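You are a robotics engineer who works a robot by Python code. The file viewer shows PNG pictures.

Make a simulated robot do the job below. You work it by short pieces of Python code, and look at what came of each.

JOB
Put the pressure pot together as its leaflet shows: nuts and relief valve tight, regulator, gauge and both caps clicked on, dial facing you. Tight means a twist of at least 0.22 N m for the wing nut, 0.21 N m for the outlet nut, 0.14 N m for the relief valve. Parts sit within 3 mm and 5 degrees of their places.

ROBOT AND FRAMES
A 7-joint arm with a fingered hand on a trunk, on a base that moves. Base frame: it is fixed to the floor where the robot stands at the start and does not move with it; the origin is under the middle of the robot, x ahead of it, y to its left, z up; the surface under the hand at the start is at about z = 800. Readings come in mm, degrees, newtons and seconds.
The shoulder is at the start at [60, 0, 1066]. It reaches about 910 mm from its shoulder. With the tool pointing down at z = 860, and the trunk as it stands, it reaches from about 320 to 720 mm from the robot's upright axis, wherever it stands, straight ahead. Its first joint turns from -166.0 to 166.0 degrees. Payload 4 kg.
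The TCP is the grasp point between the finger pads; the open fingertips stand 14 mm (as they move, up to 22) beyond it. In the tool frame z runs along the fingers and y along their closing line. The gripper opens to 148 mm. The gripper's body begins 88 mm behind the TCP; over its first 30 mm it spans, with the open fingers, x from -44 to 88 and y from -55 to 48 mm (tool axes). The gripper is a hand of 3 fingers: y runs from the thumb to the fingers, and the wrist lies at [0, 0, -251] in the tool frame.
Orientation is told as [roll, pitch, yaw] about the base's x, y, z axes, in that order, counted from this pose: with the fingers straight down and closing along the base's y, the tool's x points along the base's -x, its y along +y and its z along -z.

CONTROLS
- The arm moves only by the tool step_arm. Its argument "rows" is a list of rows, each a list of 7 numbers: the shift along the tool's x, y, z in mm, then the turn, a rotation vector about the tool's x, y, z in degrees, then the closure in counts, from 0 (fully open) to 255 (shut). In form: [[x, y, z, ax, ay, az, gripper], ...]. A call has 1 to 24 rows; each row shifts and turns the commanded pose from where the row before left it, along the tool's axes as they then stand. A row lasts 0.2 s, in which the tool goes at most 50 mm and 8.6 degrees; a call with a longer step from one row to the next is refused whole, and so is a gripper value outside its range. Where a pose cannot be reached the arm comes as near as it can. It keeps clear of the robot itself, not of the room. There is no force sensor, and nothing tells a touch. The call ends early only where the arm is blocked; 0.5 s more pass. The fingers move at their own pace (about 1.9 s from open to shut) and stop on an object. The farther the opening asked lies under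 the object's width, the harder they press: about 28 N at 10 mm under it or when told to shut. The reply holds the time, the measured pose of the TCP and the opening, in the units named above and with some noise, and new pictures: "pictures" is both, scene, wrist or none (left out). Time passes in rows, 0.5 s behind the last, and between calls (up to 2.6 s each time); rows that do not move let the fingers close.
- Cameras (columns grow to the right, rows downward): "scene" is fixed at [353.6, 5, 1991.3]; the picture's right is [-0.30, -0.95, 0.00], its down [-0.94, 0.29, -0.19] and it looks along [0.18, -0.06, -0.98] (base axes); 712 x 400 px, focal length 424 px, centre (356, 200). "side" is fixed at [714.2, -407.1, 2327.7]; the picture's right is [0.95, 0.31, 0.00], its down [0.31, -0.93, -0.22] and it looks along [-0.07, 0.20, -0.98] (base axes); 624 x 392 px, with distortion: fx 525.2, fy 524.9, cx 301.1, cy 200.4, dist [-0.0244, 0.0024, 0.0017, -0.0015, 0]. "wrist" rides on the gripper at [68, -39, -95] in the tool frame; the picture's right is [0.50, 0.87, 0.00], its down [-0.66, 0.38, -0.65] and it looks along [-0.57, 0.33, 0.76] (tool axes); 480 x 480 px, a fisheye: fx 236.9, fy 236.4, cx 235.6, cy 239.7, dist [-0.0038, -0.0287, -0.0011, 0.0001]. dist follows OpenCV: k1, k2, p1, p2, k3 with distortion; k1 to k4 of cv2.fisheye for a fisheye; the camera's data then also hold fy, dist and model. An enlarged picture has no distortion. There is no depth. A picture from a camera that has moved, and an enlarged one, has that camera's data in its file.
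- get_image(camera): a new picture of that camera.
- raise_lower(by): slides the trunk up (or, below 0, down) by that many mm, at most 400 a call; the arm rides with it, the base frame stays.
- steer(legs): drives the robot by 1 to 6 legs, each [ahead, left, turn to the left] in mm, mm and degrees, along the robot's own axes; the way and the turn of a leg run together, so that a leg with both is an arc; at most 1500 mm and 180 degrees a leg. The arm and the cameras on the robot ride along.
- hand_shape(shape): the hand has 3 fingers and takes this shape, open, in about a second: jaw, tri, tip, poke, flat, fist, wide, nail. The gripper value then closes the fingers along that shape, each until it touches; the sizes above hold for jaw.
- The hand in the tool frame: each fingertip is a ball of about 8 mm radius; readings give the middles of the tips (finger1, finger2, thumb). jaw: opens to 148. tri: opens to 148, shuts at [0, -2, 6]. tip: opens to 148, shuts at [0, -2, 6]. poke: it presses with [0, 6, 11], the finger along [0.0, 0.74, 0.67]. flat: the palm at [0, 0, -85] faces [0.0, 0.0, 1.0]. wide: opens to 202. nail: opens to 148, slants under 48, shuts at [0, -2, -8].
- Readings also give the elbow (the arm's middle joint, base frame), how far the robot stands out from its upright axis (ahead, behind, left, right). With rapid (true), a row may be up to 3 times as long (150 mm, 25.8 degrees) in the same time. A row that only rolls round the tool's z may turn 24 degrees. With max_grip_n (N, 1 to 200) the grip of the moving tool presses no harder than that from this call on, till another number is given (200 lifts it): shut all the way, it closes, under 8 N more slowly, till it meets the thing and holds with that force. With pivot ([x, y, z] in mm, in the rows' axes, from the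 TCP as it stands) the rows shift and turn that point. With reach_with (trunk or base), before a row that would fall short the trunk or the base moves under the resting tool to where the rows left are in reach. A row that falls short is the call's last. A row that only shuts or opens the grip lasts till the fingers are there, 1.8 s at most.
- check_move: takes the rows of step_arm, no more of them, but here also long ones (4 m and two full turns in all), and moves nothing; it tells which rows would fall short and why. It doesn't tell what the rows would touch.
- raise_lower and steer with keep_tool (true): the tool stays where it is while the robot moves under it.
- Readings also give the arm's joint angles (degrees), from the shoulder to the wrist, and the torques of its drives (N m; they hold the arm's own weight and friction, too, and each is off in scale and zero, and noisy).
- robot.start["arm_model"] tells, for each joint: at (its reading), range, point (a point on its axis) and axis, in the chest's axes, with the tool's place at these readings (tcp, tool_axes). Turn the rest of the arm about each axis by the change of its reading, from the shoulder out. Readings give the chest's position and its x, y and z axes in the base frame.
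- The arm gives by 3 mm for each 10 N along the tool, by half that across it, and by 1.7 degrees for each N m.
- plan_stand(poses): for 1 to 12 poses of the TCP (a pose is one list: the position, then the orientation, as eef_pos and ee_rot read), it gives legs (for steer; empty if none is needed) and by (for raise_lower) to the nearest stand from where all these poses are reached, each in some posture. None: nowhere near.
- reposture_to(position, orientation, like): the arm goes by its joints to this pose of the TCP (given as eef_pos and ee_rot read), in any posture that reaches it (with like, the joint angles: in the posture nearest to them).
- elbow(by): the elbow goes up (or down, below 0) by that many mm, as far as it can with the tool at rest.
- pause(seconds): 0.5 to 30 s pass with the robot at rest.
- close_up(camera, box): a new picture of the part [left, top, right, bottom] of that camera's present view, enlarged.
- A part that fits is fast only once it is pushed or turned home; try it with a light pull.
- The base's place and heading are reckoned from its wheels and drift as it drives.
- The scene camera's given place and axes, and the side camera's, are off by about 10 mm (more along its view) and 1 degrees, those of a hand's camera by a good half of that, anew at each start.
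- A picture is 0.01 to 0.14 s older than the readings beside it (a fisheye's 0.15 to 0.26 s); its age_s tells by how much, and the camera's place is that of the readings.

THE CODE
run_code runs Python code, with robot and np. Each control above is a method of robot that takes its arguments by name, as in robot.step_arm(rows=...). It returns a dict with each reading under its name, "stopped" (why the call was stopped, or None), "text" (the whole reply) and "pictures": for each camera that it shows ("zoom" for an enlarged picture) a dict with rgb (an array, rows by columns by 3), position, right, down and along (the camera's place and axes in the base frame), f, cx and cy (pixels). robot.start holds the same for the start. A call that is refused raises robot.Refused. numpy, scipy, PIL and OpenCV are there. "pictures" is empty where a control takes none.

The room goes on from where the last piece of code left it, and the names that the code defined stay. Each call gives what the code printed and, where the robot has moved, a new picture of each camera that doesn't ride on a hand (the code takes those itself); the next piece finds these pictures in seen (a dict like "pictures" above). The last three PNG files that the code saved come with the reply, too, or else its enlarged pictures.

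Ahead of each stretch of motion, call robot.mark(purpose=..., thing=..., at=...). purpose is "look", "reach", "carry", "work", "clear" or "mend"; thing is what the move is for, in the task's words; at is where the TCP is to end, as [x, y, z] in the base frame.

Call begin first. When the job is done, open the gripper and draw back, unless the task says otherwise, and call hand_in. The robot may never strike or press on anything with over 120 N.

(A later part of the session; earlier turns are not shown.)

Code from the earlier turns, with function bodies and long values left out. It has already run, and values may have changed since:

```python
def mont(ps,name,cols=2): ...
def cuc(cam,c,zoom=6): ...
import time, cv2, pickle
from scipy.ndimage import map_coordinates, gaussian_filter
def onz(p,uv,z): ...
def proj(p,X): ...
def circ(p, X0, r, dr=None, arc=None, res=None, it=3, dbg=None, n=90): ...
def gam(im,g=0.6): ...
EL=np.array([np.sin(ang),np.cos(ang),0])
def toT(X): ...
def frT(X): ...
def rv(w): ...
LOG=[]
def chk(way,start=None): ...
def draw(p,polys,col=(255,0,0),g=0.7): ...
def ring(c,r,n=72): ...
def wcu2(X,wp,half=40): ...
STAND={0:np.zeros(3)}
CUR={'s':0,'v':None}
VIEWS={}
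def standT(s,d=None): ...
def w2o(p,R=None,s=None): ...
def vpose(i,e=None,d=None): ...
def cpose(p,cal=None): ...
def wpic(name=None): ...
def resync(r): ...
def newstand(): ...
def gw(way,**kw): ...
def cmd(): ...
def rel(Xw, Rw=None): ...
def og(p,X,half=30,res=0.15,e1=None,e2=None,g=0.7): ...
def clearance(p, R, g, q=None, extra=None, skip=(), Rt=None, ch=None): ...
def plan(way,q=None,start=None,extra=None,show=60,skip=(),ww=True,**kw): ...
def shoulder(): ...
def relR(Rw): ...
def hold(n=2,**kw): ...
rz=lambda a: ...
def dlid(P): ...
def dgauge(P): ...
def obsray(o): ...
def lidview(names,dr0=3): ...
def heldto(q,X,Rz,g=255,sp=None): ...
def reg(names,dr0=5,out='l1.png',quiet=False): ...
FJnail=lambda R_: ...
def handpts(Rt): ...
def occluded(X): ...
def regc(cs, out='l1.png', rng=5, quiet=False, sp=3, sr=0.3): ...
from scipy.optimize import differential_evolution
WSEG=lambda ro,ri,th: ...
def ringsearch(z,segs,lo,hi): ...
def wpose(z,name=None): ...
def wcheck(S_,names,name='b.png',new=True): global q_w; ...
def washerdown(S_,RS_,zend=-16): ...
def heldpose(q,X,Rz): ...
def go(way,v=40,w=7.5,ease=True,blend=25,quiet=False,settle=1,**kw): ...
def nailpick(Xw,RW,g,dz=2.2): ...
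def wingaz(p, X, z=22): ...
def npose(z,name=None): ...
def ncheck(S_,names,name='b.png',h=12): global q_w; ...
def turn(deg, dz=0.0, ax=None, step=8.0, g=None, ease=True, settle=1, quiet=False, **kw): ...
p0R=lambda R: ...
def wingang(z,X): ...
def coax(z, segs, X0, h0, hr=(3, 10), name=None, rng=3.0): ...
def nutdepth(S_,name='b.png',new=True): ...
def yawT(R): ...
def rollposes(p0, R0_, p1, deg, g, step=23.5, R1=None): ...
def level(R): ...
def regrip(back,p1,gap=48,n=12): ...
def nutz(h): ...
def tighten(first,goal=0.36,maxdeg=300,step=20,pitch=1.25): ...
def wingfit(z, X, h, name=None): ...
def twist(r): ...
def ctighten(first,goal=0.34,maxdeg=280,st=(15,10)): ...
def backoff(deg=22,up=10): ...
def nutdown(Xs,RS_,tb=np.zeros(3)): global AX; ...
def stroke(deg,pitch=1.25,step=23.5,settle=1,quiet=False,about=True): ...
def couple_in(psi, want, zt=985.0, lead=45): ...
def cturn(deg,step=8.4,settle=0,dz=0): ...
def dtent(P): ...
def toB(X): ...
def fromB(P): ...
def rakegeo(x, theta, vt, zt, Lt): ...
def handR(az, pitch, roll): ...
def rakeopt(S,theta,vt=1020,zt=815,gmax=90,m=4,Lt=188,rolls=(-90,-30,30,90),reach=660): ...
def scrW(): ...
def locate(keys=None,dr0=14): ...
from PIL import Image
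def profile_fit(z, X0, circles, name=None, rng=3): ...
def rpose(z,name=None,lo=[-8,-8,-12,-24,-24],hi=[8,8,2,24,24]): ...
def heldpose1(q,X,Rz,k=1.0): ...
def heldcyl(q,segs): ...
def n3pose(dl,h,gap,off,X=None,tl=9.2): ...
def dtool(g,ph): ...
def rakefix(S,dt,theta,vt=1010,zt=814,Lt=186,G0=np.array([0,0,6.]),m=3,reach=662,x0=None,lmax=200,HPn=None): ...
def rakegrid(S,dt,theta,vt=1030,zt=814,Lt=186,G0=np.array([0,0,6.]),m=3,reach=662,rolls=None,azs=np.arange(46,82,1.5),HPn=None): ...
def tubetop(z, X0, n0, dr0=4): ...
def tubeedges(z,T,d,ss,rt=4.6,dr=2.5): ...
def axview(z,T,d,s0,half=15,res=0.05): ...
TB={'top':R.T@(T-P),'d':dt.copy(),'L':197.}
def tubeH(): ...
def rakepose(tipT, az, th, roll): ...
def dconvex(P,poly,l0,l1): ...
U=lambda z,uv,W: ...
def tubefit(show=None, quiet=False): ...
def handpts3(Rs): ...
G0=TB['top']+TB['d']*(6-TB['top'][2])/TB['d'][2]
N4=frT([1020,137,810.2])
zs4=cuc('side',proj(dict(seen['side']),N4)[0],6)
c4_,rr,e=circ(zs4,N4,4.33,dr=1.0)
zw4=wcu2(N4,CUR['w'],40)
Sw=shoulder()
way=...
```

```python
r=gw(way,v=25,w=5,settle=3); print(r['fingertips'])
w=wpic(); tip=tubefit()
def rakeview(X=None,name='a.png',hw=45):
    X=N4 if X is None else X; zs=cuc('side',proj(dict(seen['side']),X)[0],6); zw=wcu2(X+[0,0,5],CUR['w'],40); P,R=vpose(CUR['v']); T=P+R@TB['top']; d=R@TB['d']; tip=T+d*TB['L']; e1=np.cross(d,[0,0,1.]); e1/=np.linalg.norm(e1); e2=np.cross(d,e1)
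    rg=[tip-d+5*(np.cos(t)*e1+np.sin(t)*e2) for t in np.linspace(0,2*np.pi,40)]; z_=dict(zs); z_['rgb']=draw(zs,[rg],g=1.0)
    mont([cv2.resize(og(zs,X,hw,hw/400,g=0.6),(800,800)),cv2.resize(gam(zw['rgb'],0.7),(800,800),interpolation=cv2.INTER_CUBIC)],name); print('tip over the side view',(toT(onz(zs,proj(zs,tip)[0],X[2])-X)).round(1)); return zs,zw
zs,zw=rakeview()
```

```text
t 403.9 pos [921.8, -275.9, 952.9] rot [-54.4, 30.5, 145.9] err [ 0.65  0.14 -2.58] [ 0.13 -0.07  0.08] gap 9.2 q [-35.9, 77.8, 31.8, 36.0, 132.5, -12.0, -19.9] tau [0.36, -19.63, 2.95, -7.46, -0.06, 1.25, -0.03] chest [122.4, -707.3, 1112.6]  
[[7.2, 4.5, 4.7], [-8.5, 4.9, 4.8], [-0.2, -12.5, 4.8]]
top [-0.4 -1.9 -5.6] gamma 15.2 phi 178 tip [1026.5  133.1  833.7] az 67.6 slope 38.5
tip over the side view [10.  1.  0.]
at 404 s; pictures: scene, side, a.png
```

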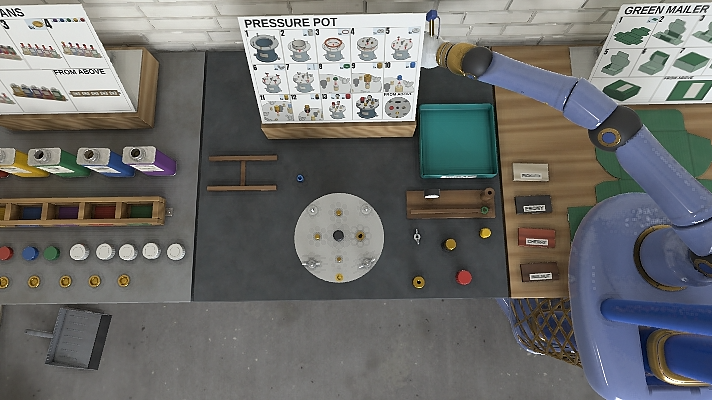

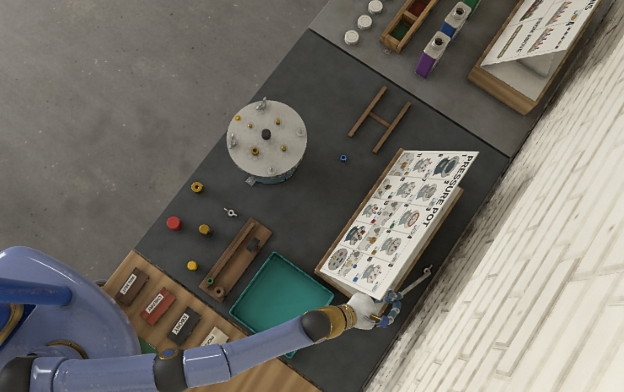

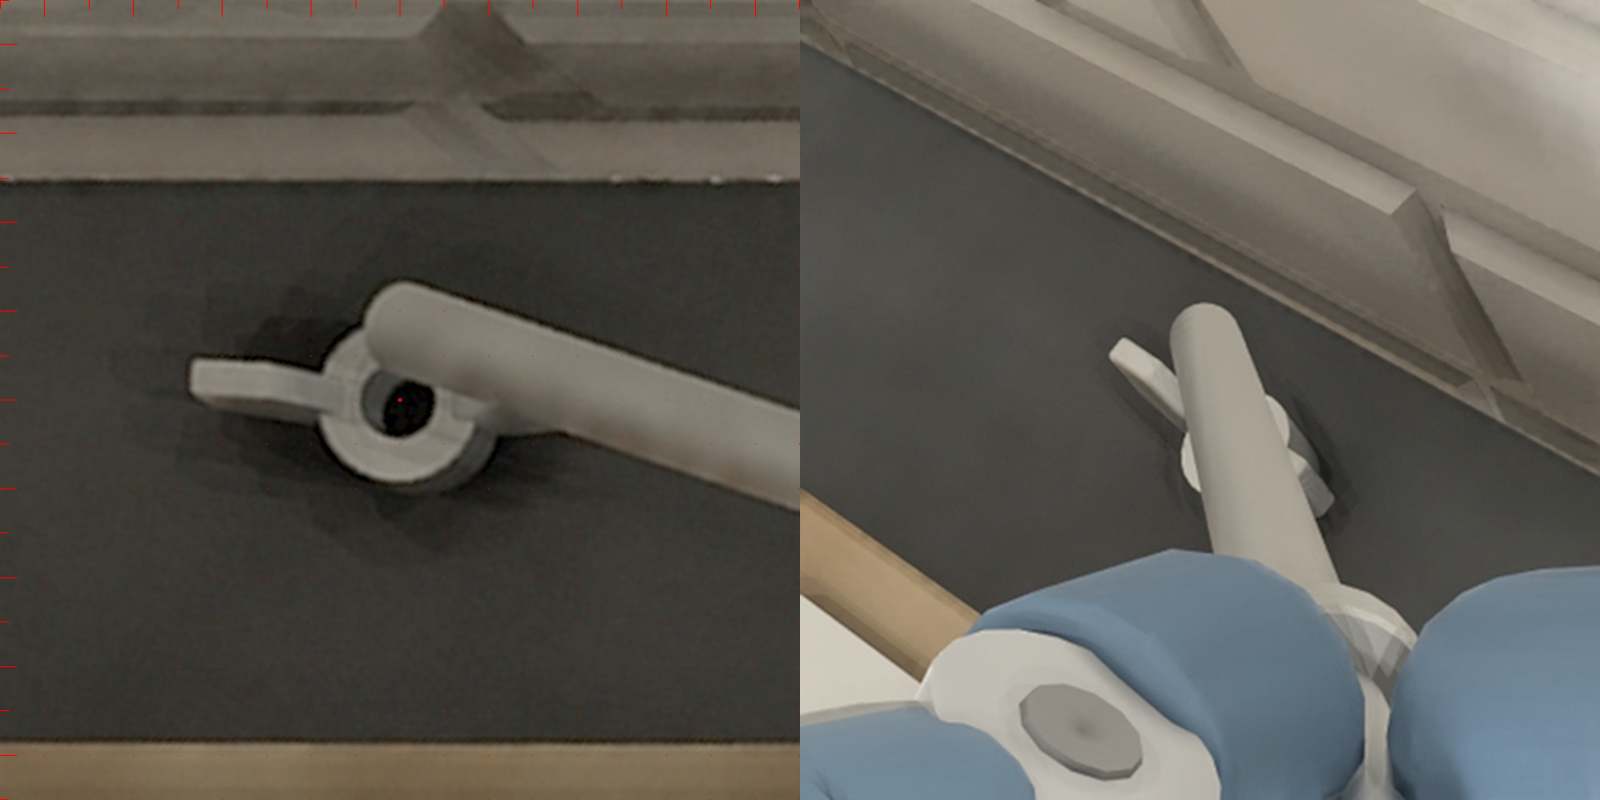

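```python
def nutlines(X,psi):
    u=frT([np.cos(np.radians(psi)),np.sin(np.radians(psi)),0]); n=np.cross([0,0,1],u); L=[ring(X,9),ring(X,4.33)]
    for sg in(1,-1): L.append([X+[0,0,10]+sg*(u*r_+n*o) for r_,o in((13.5,2),(21,2),(21,-2),(13.5,-2),(13.5,2))])
    return L
def tipring():
    P,R=vpose(CUR['v']); T=P+R@TB['top']; d=R@TB['d']; tip=T+d*TB['L']; e1=np.cross(d,[0,0,1.]); e1/=np.linalg.norm(e1); e2=np.cross(d,e1)
    return [[tip-d+5*(np.cos(t)*e1+np.sin(t)*e2) for t in np.linspace(0,2*np.pi,40)],[tip-d+5*e1,tip-d*60+5*e1],[tip-d-5*e1,tip-d*60-5*e1]]
def crop(z,polys,X,half,size=800,g=0.7):
    uv=proj(z,X)[0]; o,_=cpose(z); hp=half*z['f']/((X-o)@cpose(z)[1][:,2]); s=size/(2*hp); M=np.array([[s,0,size/2-s*uv[0]],[0,s,size/2-s*uv[1]]]); im=cv2.warpAffine(gam(z['rgb'],g),M,(size,size),flags=cv2.INTER_CUBIC)
    for P_ in polys: cv2.polylines(im,[np.round((proj(z,np.array(P_,float))*s+M[:,2])*16).astype(np.int32)],False,(255,0,0),1,cv2.LINE_AA,4)
    return im
N4=c4_.copy(); mont([crop(z_,nutlines(N4,86.5)+tipring(),N4+[0,0,8],32) for z_ in (zs,zw)],'a.png')
```

```text
at 404 s; pictures: a.png
```

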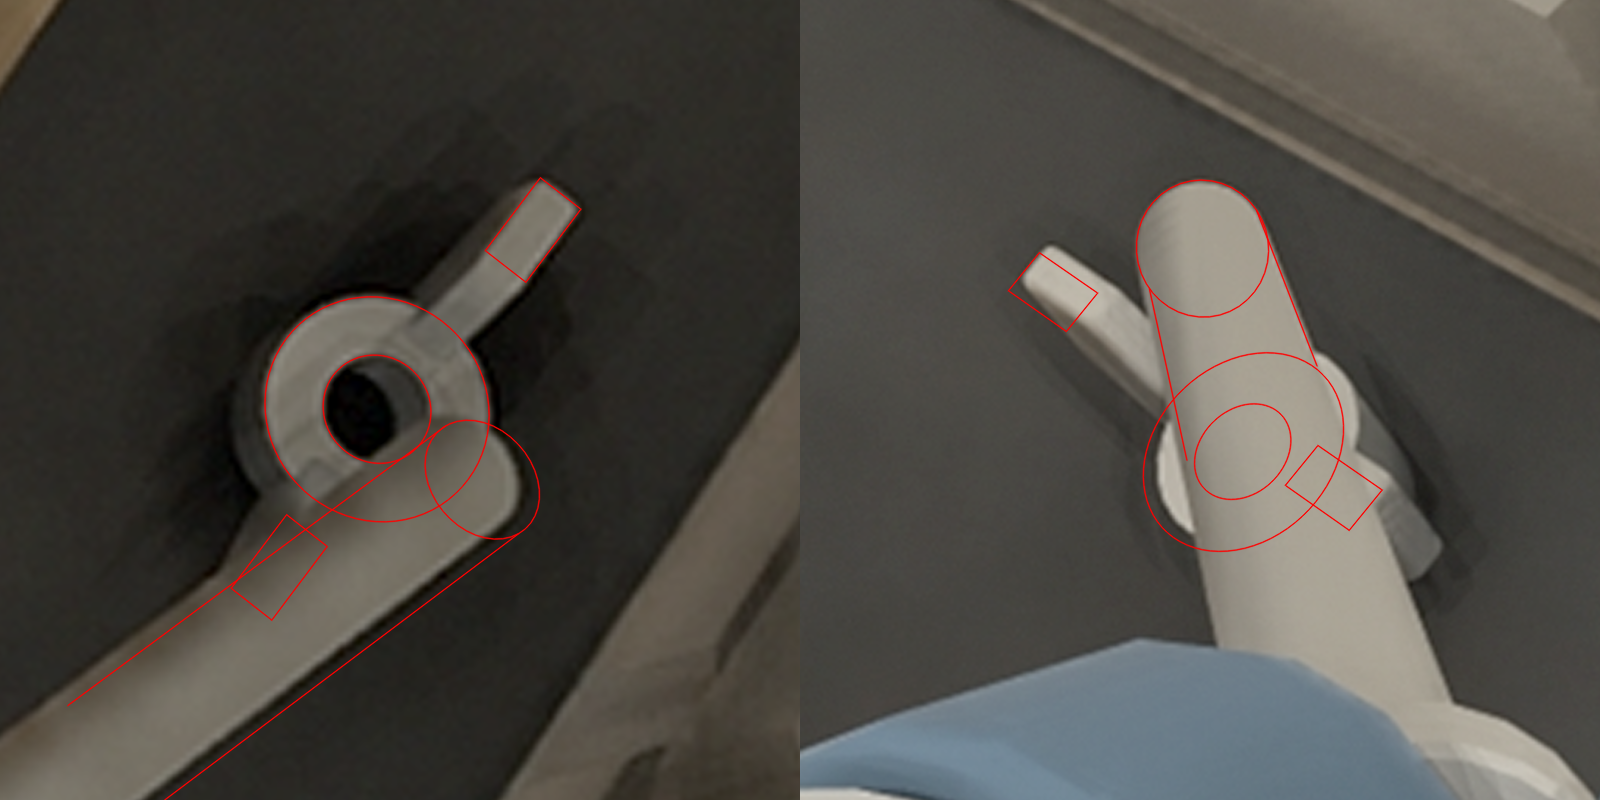

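```python
STAND[CUR['s']][:2]-=frT([1.5,0,0])[:2]; Sw=shoulder()
tgt=toT(N4)+3.6*np.array([0.37,0.93,0])+1.3*np.array([-0.93,0.37,0])+[0,0,1.3]; print(tgt)
P_,R_=rakepose(tgt,53.5,39,24); dT=toT(R_@TB['d']); print(toT(P_),np.degrees(np.arctan2(dT[1],dT[0])),np.linalg.norm(P_-251*R_[:,2]-Sw),{k:v for k,v in clearance(P_,R_,250,None,tubeH()[:-1]).items() if v[0]<40})
way=[(rel(P_+[0,0,9]),relR(R_),255,7),(rel(P_),relR(R_),255,3)]; print(chk(way)[:60])
r=go(way,v=6,w=2,blend=1,settle=3); w=wpic(); tip=tubefit()
zs=cuc('side',proj(dict(seen['side']),N4)[0],6); zw=wcu2(N4+[0,0,5],CUR['w'],40); mont([crop(z_,nutlines(N4,86.5)+tipring(),N4+[0,0,8],32) for z_ in (zs,zw)],'a.png')
```

```text
[1020.05  141.06  811.5 ]
[968.7   -0.12 932.12] 69.06250949848182 658.8873314501733 {'table': (19.9, 'held'), 'wall': (36.1, 'held'), 'box': (8.8, 'held'), 'tent': (12.9, 'f2link')}
every row is in reach
fingertips at the last pose, as now be
t 406.4 pos [922.8, -268.3, 933.0] rot [-53.9, 30.6, 147.4] err [ 0.36  0.15 -1.71] [ 0.09 -0.3  -0.1 ] gap 9.7 q [-36.8, 84.3, 40.0, 27.2, 132.8, -15.7, -29.8] tau [0.22, -19.68, 2.99, -6.81, -0.01, 1.31, -0.01] chest [122.4, -707.3, 1112.6]  
top [-0.3 -1.6 -5.7] gamma 15.4 phi 181 tip [1019.6  142.4  814.1] az 69.4 slope 38.3
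at 406 s; pictures: scene, side, a.png
```

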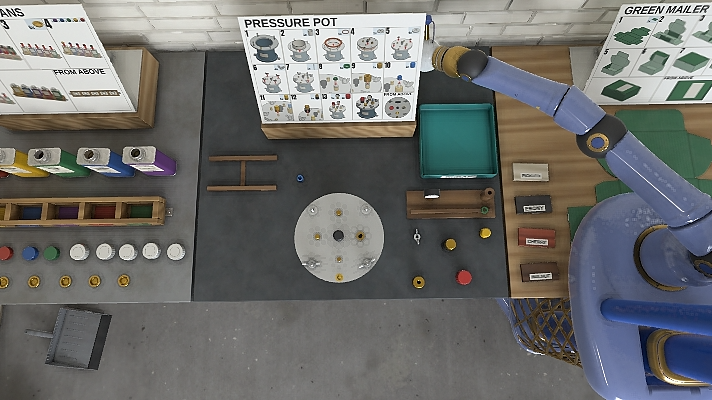

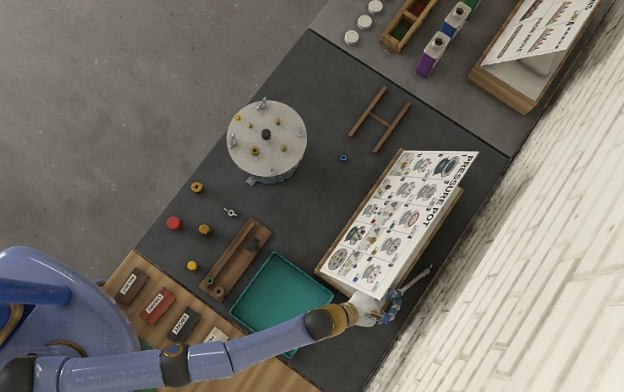

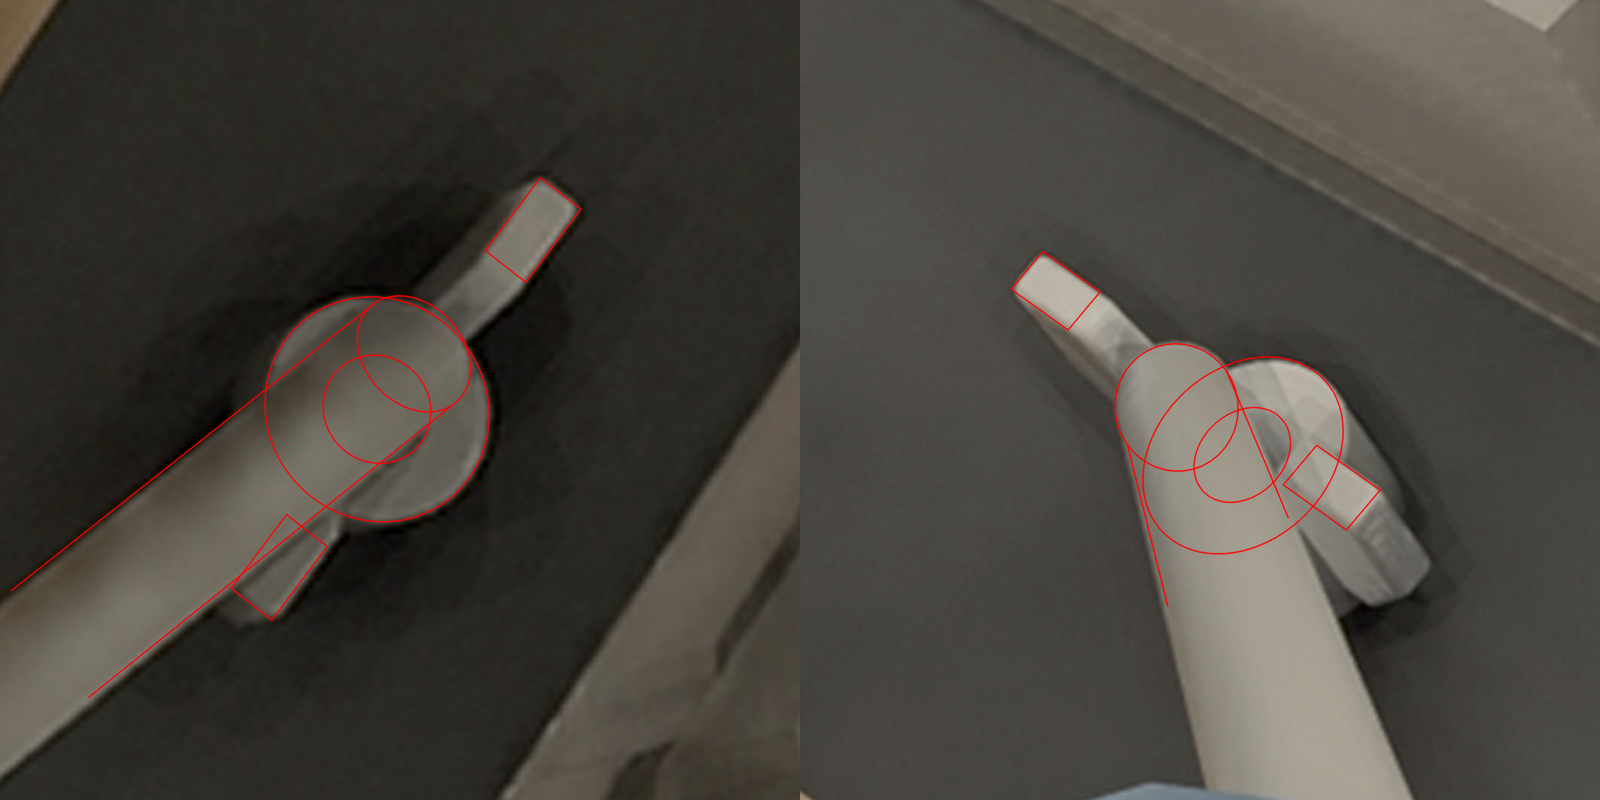

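```python
robot.mark(purpose='work',thing='wing nut behind the leaflet: rake it out with the dip tube',at=[float(x) for x in w2o(frT([880,-380,930]))])
p,R=cmd(); dW=R@TB['d']; aW=dW*[1,1,0]; aW/=np.linalg.norm(aW); lW=np.cross([0,0,1.],aW)   # lW: toward the box
def pitched(p,R,deg,yaw=0):
    G=p+R@G0; dW=R@TB['d']; ax=np.cross([0,0,1.],dW); ax/=np.linalg.norm(ax); Q=rv([0,0,yaw])@rv(ax*deg); return G-Q@R@G0,Q@R
p1=p-2.5*aW-1.0*lW-[0,0,3]; p2,R2=pitched(p1,R,6); p3=p2-20*EL
print(np.degrees(np.arcsin(-(R2@TB['d'])[2])),[round(np.linalg.norm(p_-251*R_[:,2]-Sw),1) for p_,R_ in ((p1,R),(p2,R2),(p3,R2))],{k:v for k,v in clearance(p2,R2,250).items() if v[0]<40})
```

```text
44.57079992952952 [np.float64(656.6), np.float64(668.9), np.float64(654.6)] {'box': (22.5, 'f2link'), 'tent': (18.6, 'f2link')}
at 406 s; pictures: none, as the robot has not moved
```

```python
nW=np.cross(lW,dW); nW*=-np.sign(nW[2]); print(toT(nW))
p2,R2=pitched(p1+6.5*nW,R,4); p3=p2-20*EL
print([round(np.linalg.norm(p_-251*R_[:,2]-Sw),1) for p_,R_ in ((p1,R),(p2,R2),(p3,R2))],{k:v for k,v in clearance(p2,R2,250,None,None).items() if v[0]<40})
r=gw([(p1,R,255,3),(p2,R2,255,4),(p3,R2,255,5)],v=4,w=1.5,blend=1,settle=2); w=wpic(); tip=tubefit()
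def rk(X,psi=None,name='a.png',half=40):
    global zs,zw
    zs=cuc('side',proj(dict(seen['side']),X)[0],6); zw=wcu2(X+[0,0,5],CUR['w'],45); L=[] if psi is None else nutlines(X,psi)
    mont([cv2.resize(og(zs,X,half,half/400,g=0.6),(800,800)),crop(zw,L,X+[0,0,5],half*0.8)],name)
rk(N4-15*EL)
```

```text
[-0.22 -0.58 -0.78]
[np.float64(656.6), np.float64(661.1), np.float64(646.9)] {'box': (15.4, 'f2link'), 'tent': (11.5, 'f2link')}
t 409.3 pos [914.5, -293.8, 925.1] rot [-49.1, 30.0, 149.9] err [ 0.59 -0.49 -1.92] [ 0.07 -0.02 -0.02] gap 9.6 q [-34.0, 78.3, 32.9, 38.1, 136.0, -14.5, -26.6] tau [0.41, -19.08, 3.26, -7.2, -0.05, 1.22, -0.01] chest [122.1, -707.1, 1115.7]  
top [-0.8 -0.9 -5.1] gamma 15.0 phi 189 tip [1015.4  112.2  799.7] az 70.1 slope 40.4
at 409 s; pictures: scene, side, a.png
```

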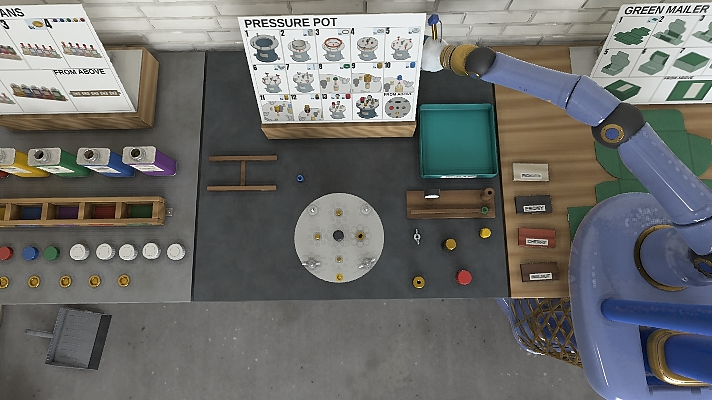

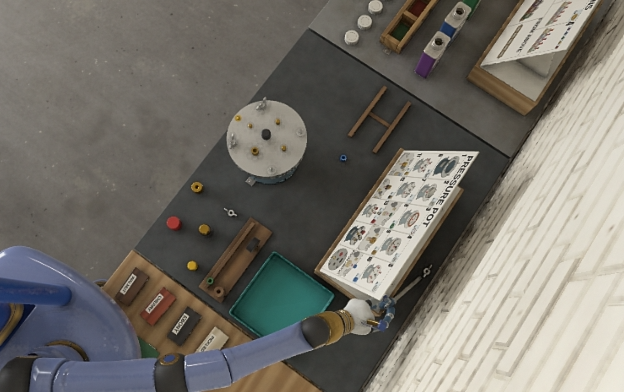

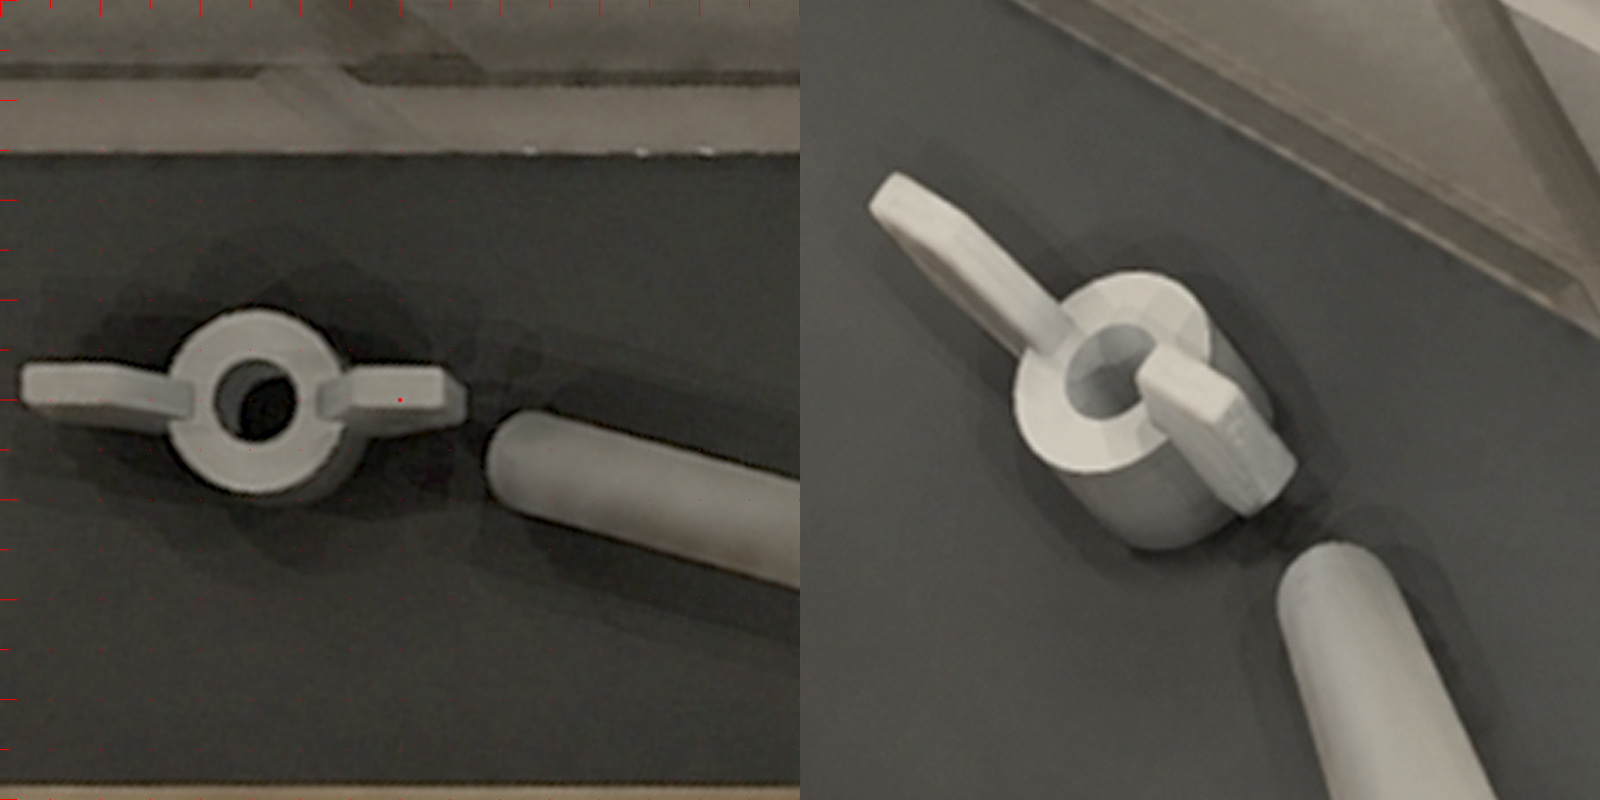

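```python
for i in range(4):
    r=robot.get_image(camera='scene'); print({k:r[k] for k in r if k in('clock','joint torques','eef_pos','ee_rot')} or r.keys(), r['text'][:150])
r=robot.check_move(rows=[[0,0,0,0,0,0,255]]); print(r.keys())
for l in LOG[-9:]: print(l['clock'],l['joint angles'],l['joint torques'],l['ee_rot'])
```

```text
dict_keys(['stopped', 'text', 'taken', 'pictures']) taken
dict_keys(['stopped', 'text', 'taken', 'pictures']) taken
dict_keys(['stopped', 'text', 'taken', 'pictures']) taken
dict_keys(['stopped', 'text', 'taken', 'pictures']) taken
dict_keys(['stopped', 'text', 'every row is in reach', 'fingertips at the last pose, as now bent (base frame)', 'pictures'])
388.5 [2.6, 17.2, 57.6, 132.9, 38.6, 14.9, -19.6] [-0.17, -5.92, 2.03, -5.95, 0.16, -0.06, 0.0] [19.1, 29.9, -65.9]
389.9 [2.4, 17.2, 57.4, 132.8, 38.5, 14.9, -19.5] [0.41, -5.88, 2.36, -5.82, 0.34, -0.2, -0.03] [19.1, 29.8, -65.9]
391.7 [9.2, 2.6, 60.3, 127.8, 43.4, 32.1, -17.7] [0.2, -3.12, 0.21, -6.98, 0.58, -0.25, -0.04] [19.2, 29.9, -65.9]
397.0 [9.2, 51.9, 35.1, 105.5, 112.7, 30.4, -17.0] [-0.19, -14.06, 4.81, -4.66, 0.25, 1.41, 0.0] [-64.2, 27.9, 152.4]
398.7 [2.5, 66.7, 33.7, 83.1, 107.1, 26.3, -13.5] [0.34, -16.66, 5.71, -5.06, 0.39, 1.31, -0.03] [-65.3, 30.5, 148.8]
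400.0 [2.5, 66.7, 33.7, 83.1, 107.1, 26.3, -13.5] [0.23, -16.47, 5.55, -5.28, 0.29, 1.31, 0.01] [-65.3, 30.5, 148.8]
403.9 [-35.9, 77.8, 31.8, 36.0, 132.5, -12.0, -19.9] [0.36, -19.63, 2.95, -7.46, -0.06, 1.25, -0.03] [-54.4, 30.5, 145.9]
406.4 [-36.8, 84.3, 40.0, 27.2, 132.8, -15.7, -29.8] [0.22, -19.68, 2.99, -6.81, -0.01, 1.31, -0.01] [-53.9, 30.6, 147.4]
409.3 [-34.0, 78.3, 32.9, 38.1, 136.0, -14.5, -26.6] [0.41, -19.08, 3.26, -7.2, -0.05, 1.22, -0.01] [-49.1, 30.0, 149.9]
at 409 s; pictures: scene, side
```

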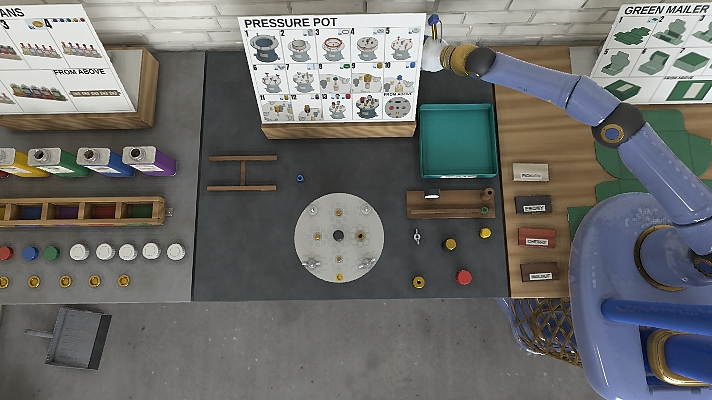

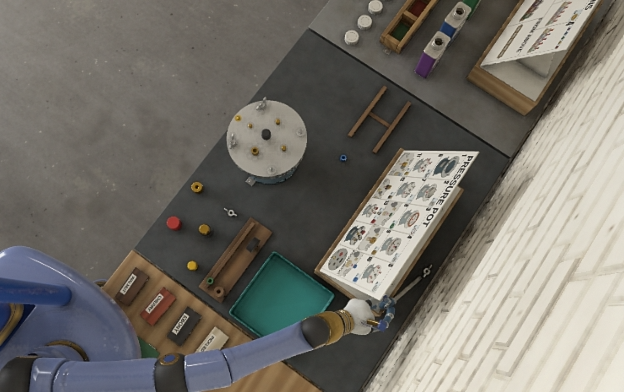

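```python
N4=frT([1019.9,136.4,810.2]); zs=cuc('side',proj(dict(seen['side']),N4)[0],6); N4,rr,e=circ(zs,N4,4.33,dr=1.0); print(toT(N4),rr)
robot.mark(purpose='reach',thing='wing nut behind the leaflet, with the dip tube as a rake',at=[float(x) for x in w2o(frT([975,2,930]))])
P_,R_=rakepose([1006,100,826],60,36,24); print(np.linalg.norm(P_-251*R_[:,2]-shoulder()),{k:v for k,v in clearance(P_,R_,250,None,tubeH()[:-1]).items() if v[0]<40},toT(R_@TB['d']))
p,R=cmd(); way=[(p+[0,0,10]-3*EL,R,255,8),(P_,R_,255,10)]; plan(way,v=8,w=3,extra=tubeH()[:-1],show=20)
```

```text
[1019.82  136.72  810.2 ] 4.295432371845663
630.6182609174346 {'table': (33.6, 'held'), 'box': (9.2, 'held'), 'tent': (15.2, 'held')} [ 0.19  0.79 -0.59]
rows 5 q end [-22.  78.  48.  49. 133.  -9. -40.] qmin [-34.  76.  33.  39. 133. -14. -40.] qmax [-22.  78.  48.  49. 136.  -9. -26.] {'table': (14.0, 'held', 0), 'box': (4.4, 'held', 0), 'tent': (10.8, 'held', 0)}
at 409 s; pictures: 1175_zoom.png
```

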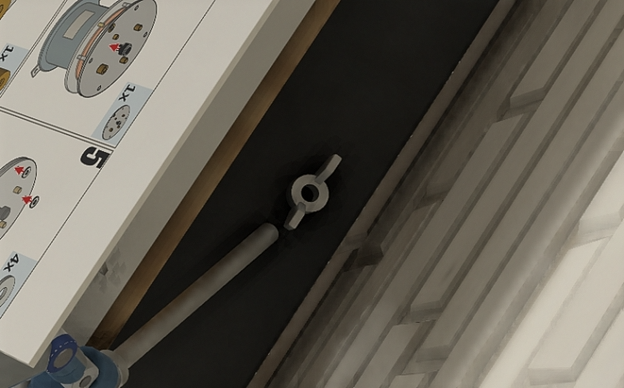

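```python
r=gw(way,v=8,w=3,blend=2,settle=0)
r=robot.steer(legs=[[0,9,0]]); print(r['stopped'],r['robot x, y, heading'],r['clock']); resync(r); newstand(); r=hold(1); print(r['fingertips'],toT(shoulder()))
w=wpic(); tip=tubefit()
zs=cuc('side',proj(dict(seen['side']),N4)[0],6); zw=wcu2(N4+[0,0,5],CUR['w'],50); mont([crop(z_,nutlines(N4,89.5)+tipring(),N4+[0,0,8]-10*EL,40) for z_ in (zs,zw)],'a.png')
```

```text
t 410.8 pos [909.5, -321.2, 937.4] rot [-54.2, 30.4, 153.9] err [-2.15 -1.42 -2.25] [ 0.04  0.11 -0.03] gap 10.3 q [-21.7, 78.2, 48.1, 49.1, 133.1, -9.3, -40.7] tau [0.83, -18.87, 5.8, -6.06, -0.04, 1.24, -0.02] chest [121.9, -707.0, 1115.7]  
None [124.5, -695.4, -15.5] 412.2
t 412.2 pos [913.5, -311.6, 937.7] rot [-54.2, 30.3, 153.9] err [0. 0. 0.] [0. 0. 0.] gap 9.8 q [-21.7, 78.3, 48.4, 48.9, 133.1, -9.5, -40.8] tau [0.31, -18.78, 5.57, -5.52, 0.04, 1.28, -0.01] chest [124.6, -697.7, 1114.9]  
t 412.9 pos [913.5, -311.7, 937.7] rot [-54.2, 30.3, 153.9] err [ 0.  -0.1  0. ] [0. 0. 0.] gap 9.8 q [-21.7, 78.3, 48.4, 48.9, 133.1, -9.5, -40.8] tau [0.39, -18.65, 5.61, -5.64, 0.06, 1.3, -0.01] chest [124.6, -697.7, 1114.9]  
[[7.1, 3.8, 4.6], [-8.5, 4.9, 4.8], [-0.2, -12.5, 4.8]] [ 381.54 -634.52 1114.89]
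top [-0.7 -1.1 -5.5] gamma 14.4 phi 187 tip [1007.4  106.6  823.3] az 75.8 slope 36.5
at 413 s; pictures: scene, side, a.png
```

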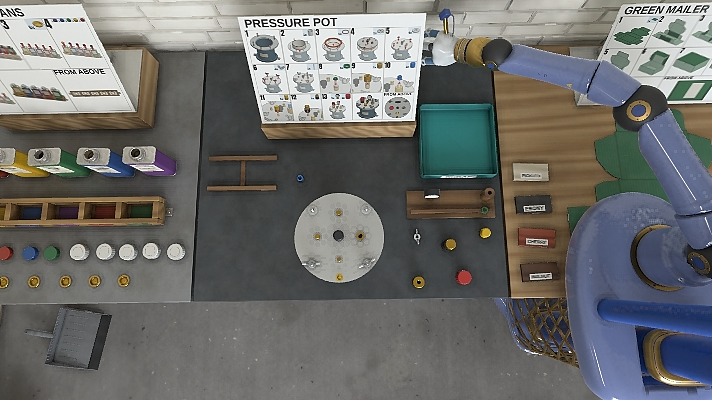

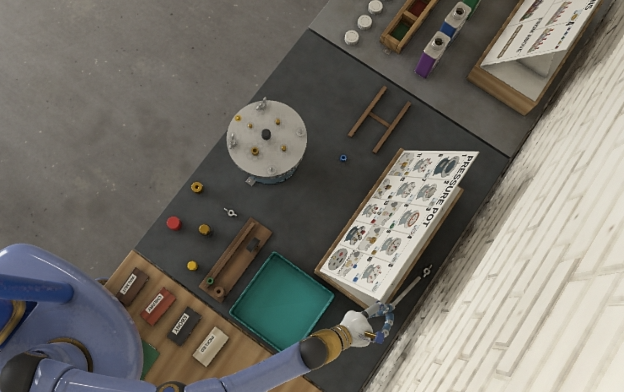

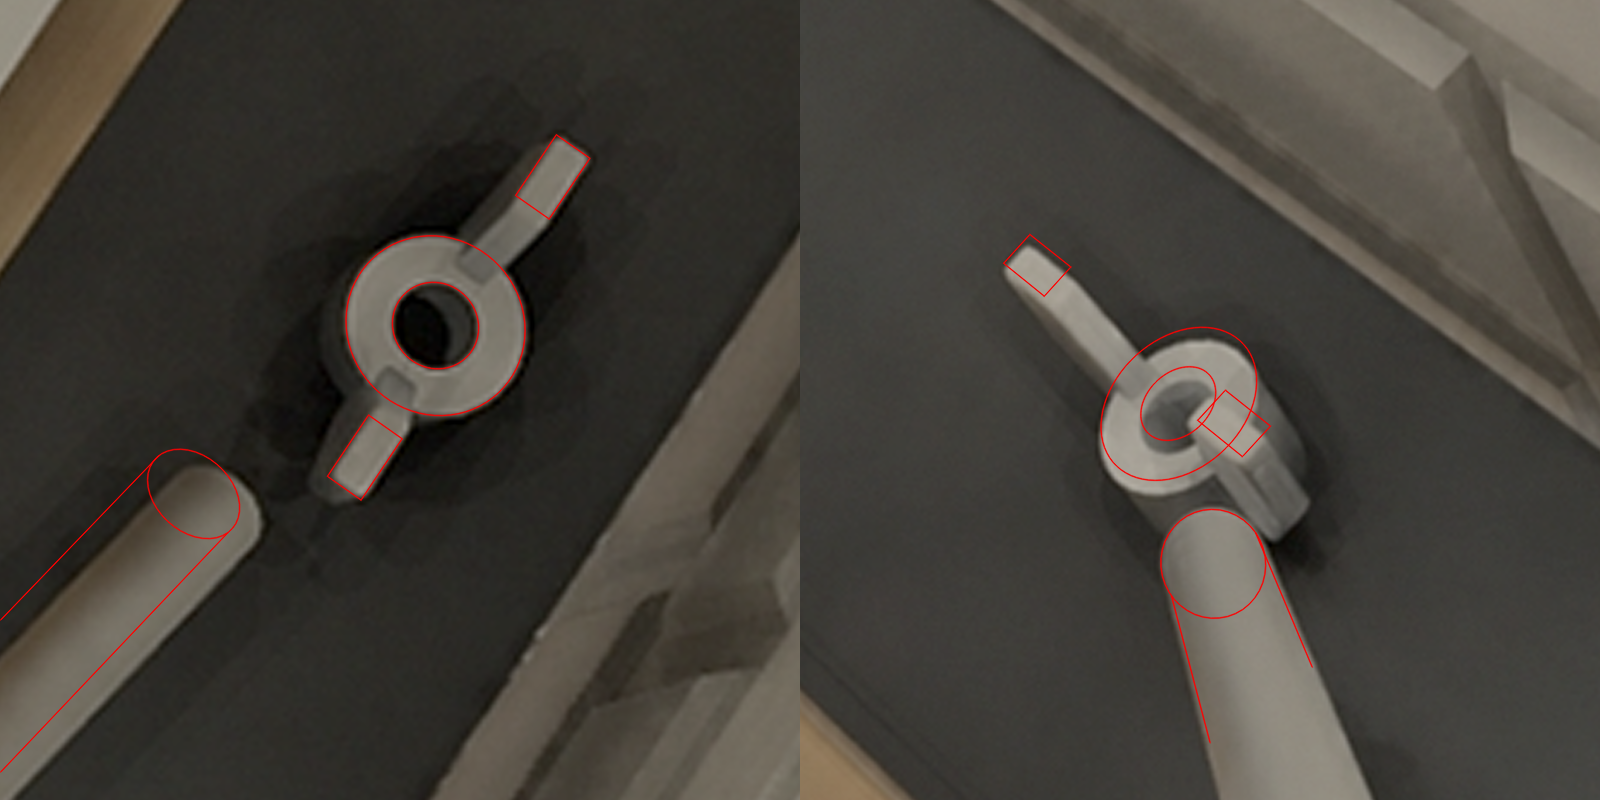

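```python
class Edge:
    def __init__(s,z,sg=1.0,cap=25):
        f=gaussian_filter(np.asarray(z['rgb']).astype(float),(sg,sg,0)); s.gy,s.gx=np.gradient(f,axis=(0,1)); s.o,s.R=cpose(z); s.z=z; s.cap=cap
    def pj(s,X): c=(X-s.o)@s.R; return np.stack([s.z['f']*c[:,0]/c[:,2]+s.z['cx'],s.z['f']*c[:,1]/c[:,2]+s.z['cy']],1)
    def sc(s,X,Tn):
        uv=s.pj(X); tg=s.pj(X+0.01*Tn)-uv; tg/=np.linalg.norm(tg,axis=1)[:,None]+1e-12; cc=[uv[:,1],uv[:,0]]
        g=np.stack([map_coordinates(s.gx[...,j],cc,order=1)*tg[:,1]-map_coordinates(s.gy[...,j],cc,order=1)*tg[:,0] for j in range(3)],1); return np.sqrt(np.minimum(np.linalg.norm(g,axis=1),s.cap)).sum()
def nutpts(X,psi):
    t=np.radians(np.arange(0,360,10.)); U=np.stack([np.cos(t),np.sin(t),0*t],1); Tn=np.stack([-np.sin(t),np.cos(t),0*t],1); u=frT([np.cos(np.radians(psi)),np.sin(np.radians(psi)),0]); n=np.cross([0,0,1],u)
    Xs=[X+9*U,X+4.33*U[::2]]; Ts=[Tn,Tn[::2]]
    for sg in (1,-1):
        for o_ in (2,-2): Xs.append(X+[0,0,10]+sg*np.linspace(14,20.5,6)[:,None]*u+o_*n); Ts.append(np.tile(u,(6,1)))
        Xs.append(X+[0,0,10]+sg*21*u+np.linspace(-1.5,1.5,4)[:,None]*n); Ts.append(np.tile(n,(4,1)))
    return np.vstack(Xs),np.vstack(Ts)
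def nutfit(z,X0,rng=20):
    E=Edge(z,1.2); best=None
    for seed in (1,2):
        s_=differential_evolution(lambda q:-E.sc(*nutpts(X0+[q[0],q[1],0],q[2])),[(-rng,rng),(-rng,rng),(0,180)],popsize=40,maxiter=70,tol=1e-3,seed=seed,polish=False)
        if best is None or s_.fun<best.fun: best=s_
    q=best.x; return X0+[q[0],q[1],0],q[2],-best.fun
def tubepts(o,tip,d,n0=60):
    n=np.cross(d,tip-o); n/=np.linalg.norm(n); m=np.cross(n,d); m*=np.sign(m@(o-tip))*np.sign(d@(tip-o)); ss=np.arange(2,n0,3.); C=tip-ss[:,None]*d; t=np.radians(np.arange(-70,71,7)); U=np.cos(t)[:,None]*m+np.sin(t)[:,None]*n
    return np.vstack([C+5*n,C-5*n,tip-0.7*d+4.7*U]),np.vstack([np.tile(d,(2*len(ss),1)),-np.sin(t)[:,None]*m+np.cos(t)[:,None]*n])
def rakelook(X0,name='a.png',rng=18,half=36):
    global zs,zw,N4,PSI
    wpic(); tip=tubefit(quiet=True); zs=cuc('side',proj(dict(seen['side']),X0)[0],6); N4,PSI,sc=nutfit(zs,X0,rng); zw=wcu2(N4+[0,0,5],CUR['w'],55)
    Es,Ew=Edge(zs,1.2),Edge(zw,1.2); d=vpose(CUR['v'])[1]@TB['d']; Xn,Tn=nutpts(N4,PSI); Xt,Tt=tubepts(Es.o,tip,d)
    e=differential_evolution(lambda e:-Es.sc(Xt+e,Tt)-Ew.sc(Xn-e,Tn)+1.0*e@e,[(-5,5)]*3,popsize=25,maxiter=60,tol=1e-3,seed=1,polish=False).x
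    VIEWS[CUR['v']]['e'][:3]+=standT(CUR['s'])[0].T@e; tip=tip+e; dT=toT(d); g=TB['d']
    print('nut',toT(N4).round(1),'wings %.0f score %.0f'%(PSI,sc),'| tip',toT(tip).round(1),'rel',toT(tip-N4).round(1),'az %.1f slope %.1f'%(np.degrees(np.arctan2(dT[1],dT[0])),np.degrees(np.arcsin(-dT[2]))),'| gamma %.1f phi %.0f'%(np.degrees(np.arccos(g[2])),np.degrees(np.arctan2(g[1],g[0]))%360),'top',TB['top'].round(1),'e',toT(e).round(1))
    mont([crop(z_,nutlines(N4,PSI)+tipring(),N4+[0,0,6],half) for z_ in (zs,zw)],name); return tip,e
tip,e=rakelook(N4,rng=6)
```

```text
nut [1020.   136.8  810.2] wings 90 score 414 | tip [1009.1  106.1  824.7] rel [-11.  -30.6  14.5] az 75.8 slope 36.5 | gamma 14.5 phi 186 top [-0.6 -1.2 -5.7] e [ 1.7 -0.3  1.3]
at 413 s; pictures: a.png
```

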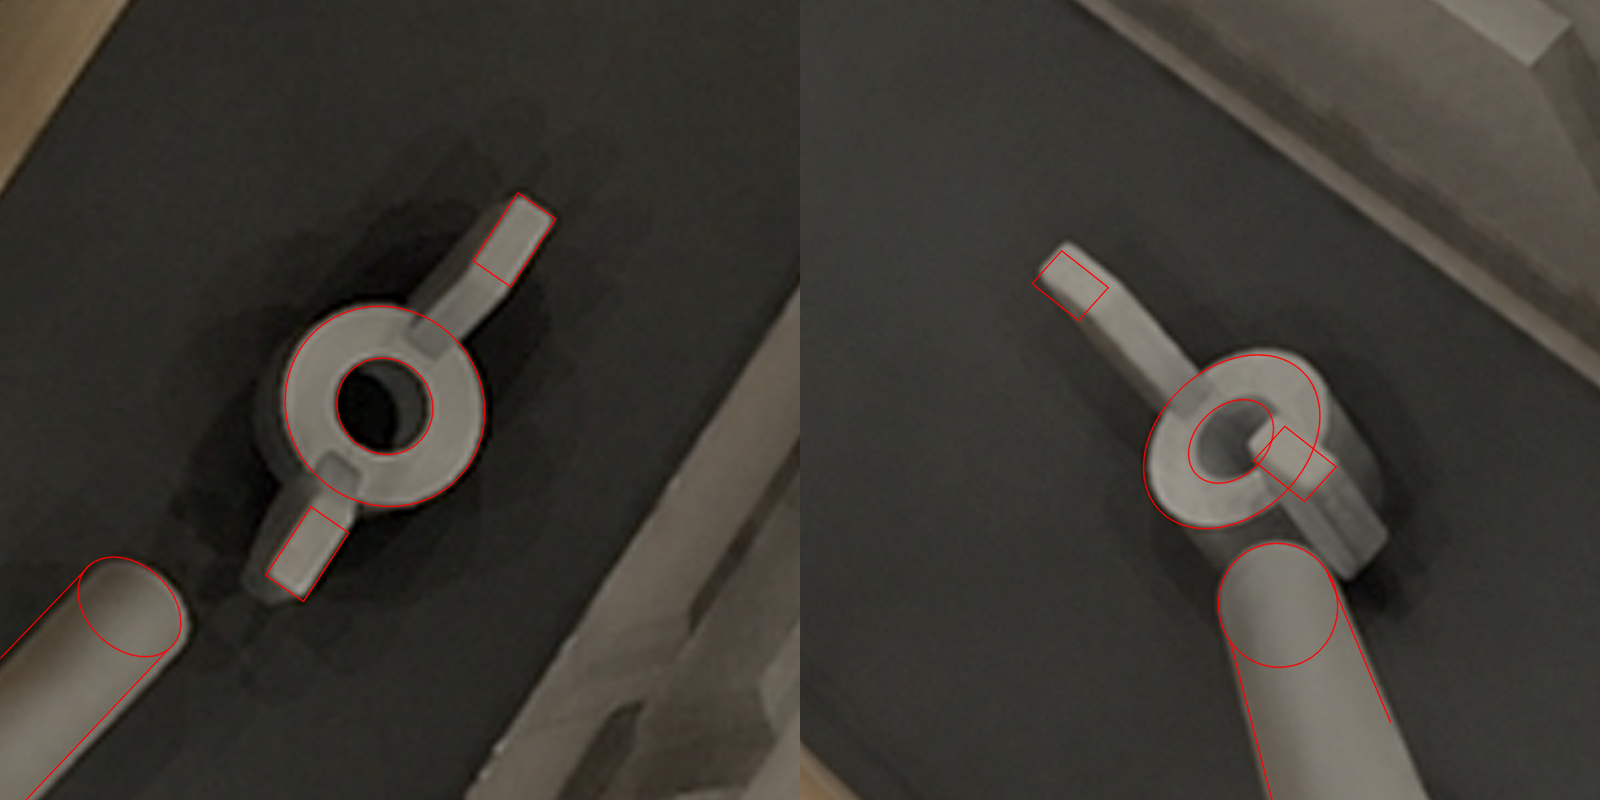

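```python
STAND[CUR['s']][:2]+=e[:2]
r=hold(3,max_grip_n=26); print(r['fingertips']); tip,e=rakelook(N4,rng=4)
```

```text
t 414.0 pos [913.5, -311.7, 937.7] rot [-54.2, 30.3, 153.9] err [ 0.  -0.1  0. ] [0. 0. 0.] gap 9.8 q [-21.7, 78.3, 48.4, 48.9, 133.1, -9.5, -40.8] tau [0.03, -18.67, 5.59, -5.72, 0.08, 1.29, 0.0] chest [124.6, -697.7, 1114.9]  
[[5.7, 2.8, 3.8], [-7.9, 4.8, 4.4], [0.4, -11.0, 3.8]]
nut [1019.9  136.9  810.2] wings 90 score 411 | tip [1017.   105.4  825.9] rel [ -2.9 -31.4  15.7] az 72.3 slope 35.7 | gamma 11.6 phi 185 top [-2.1 -0.9 -5.4] e [-0.8  0.1  1.3]
at 414 s; pictures: scene, side, a.png
```

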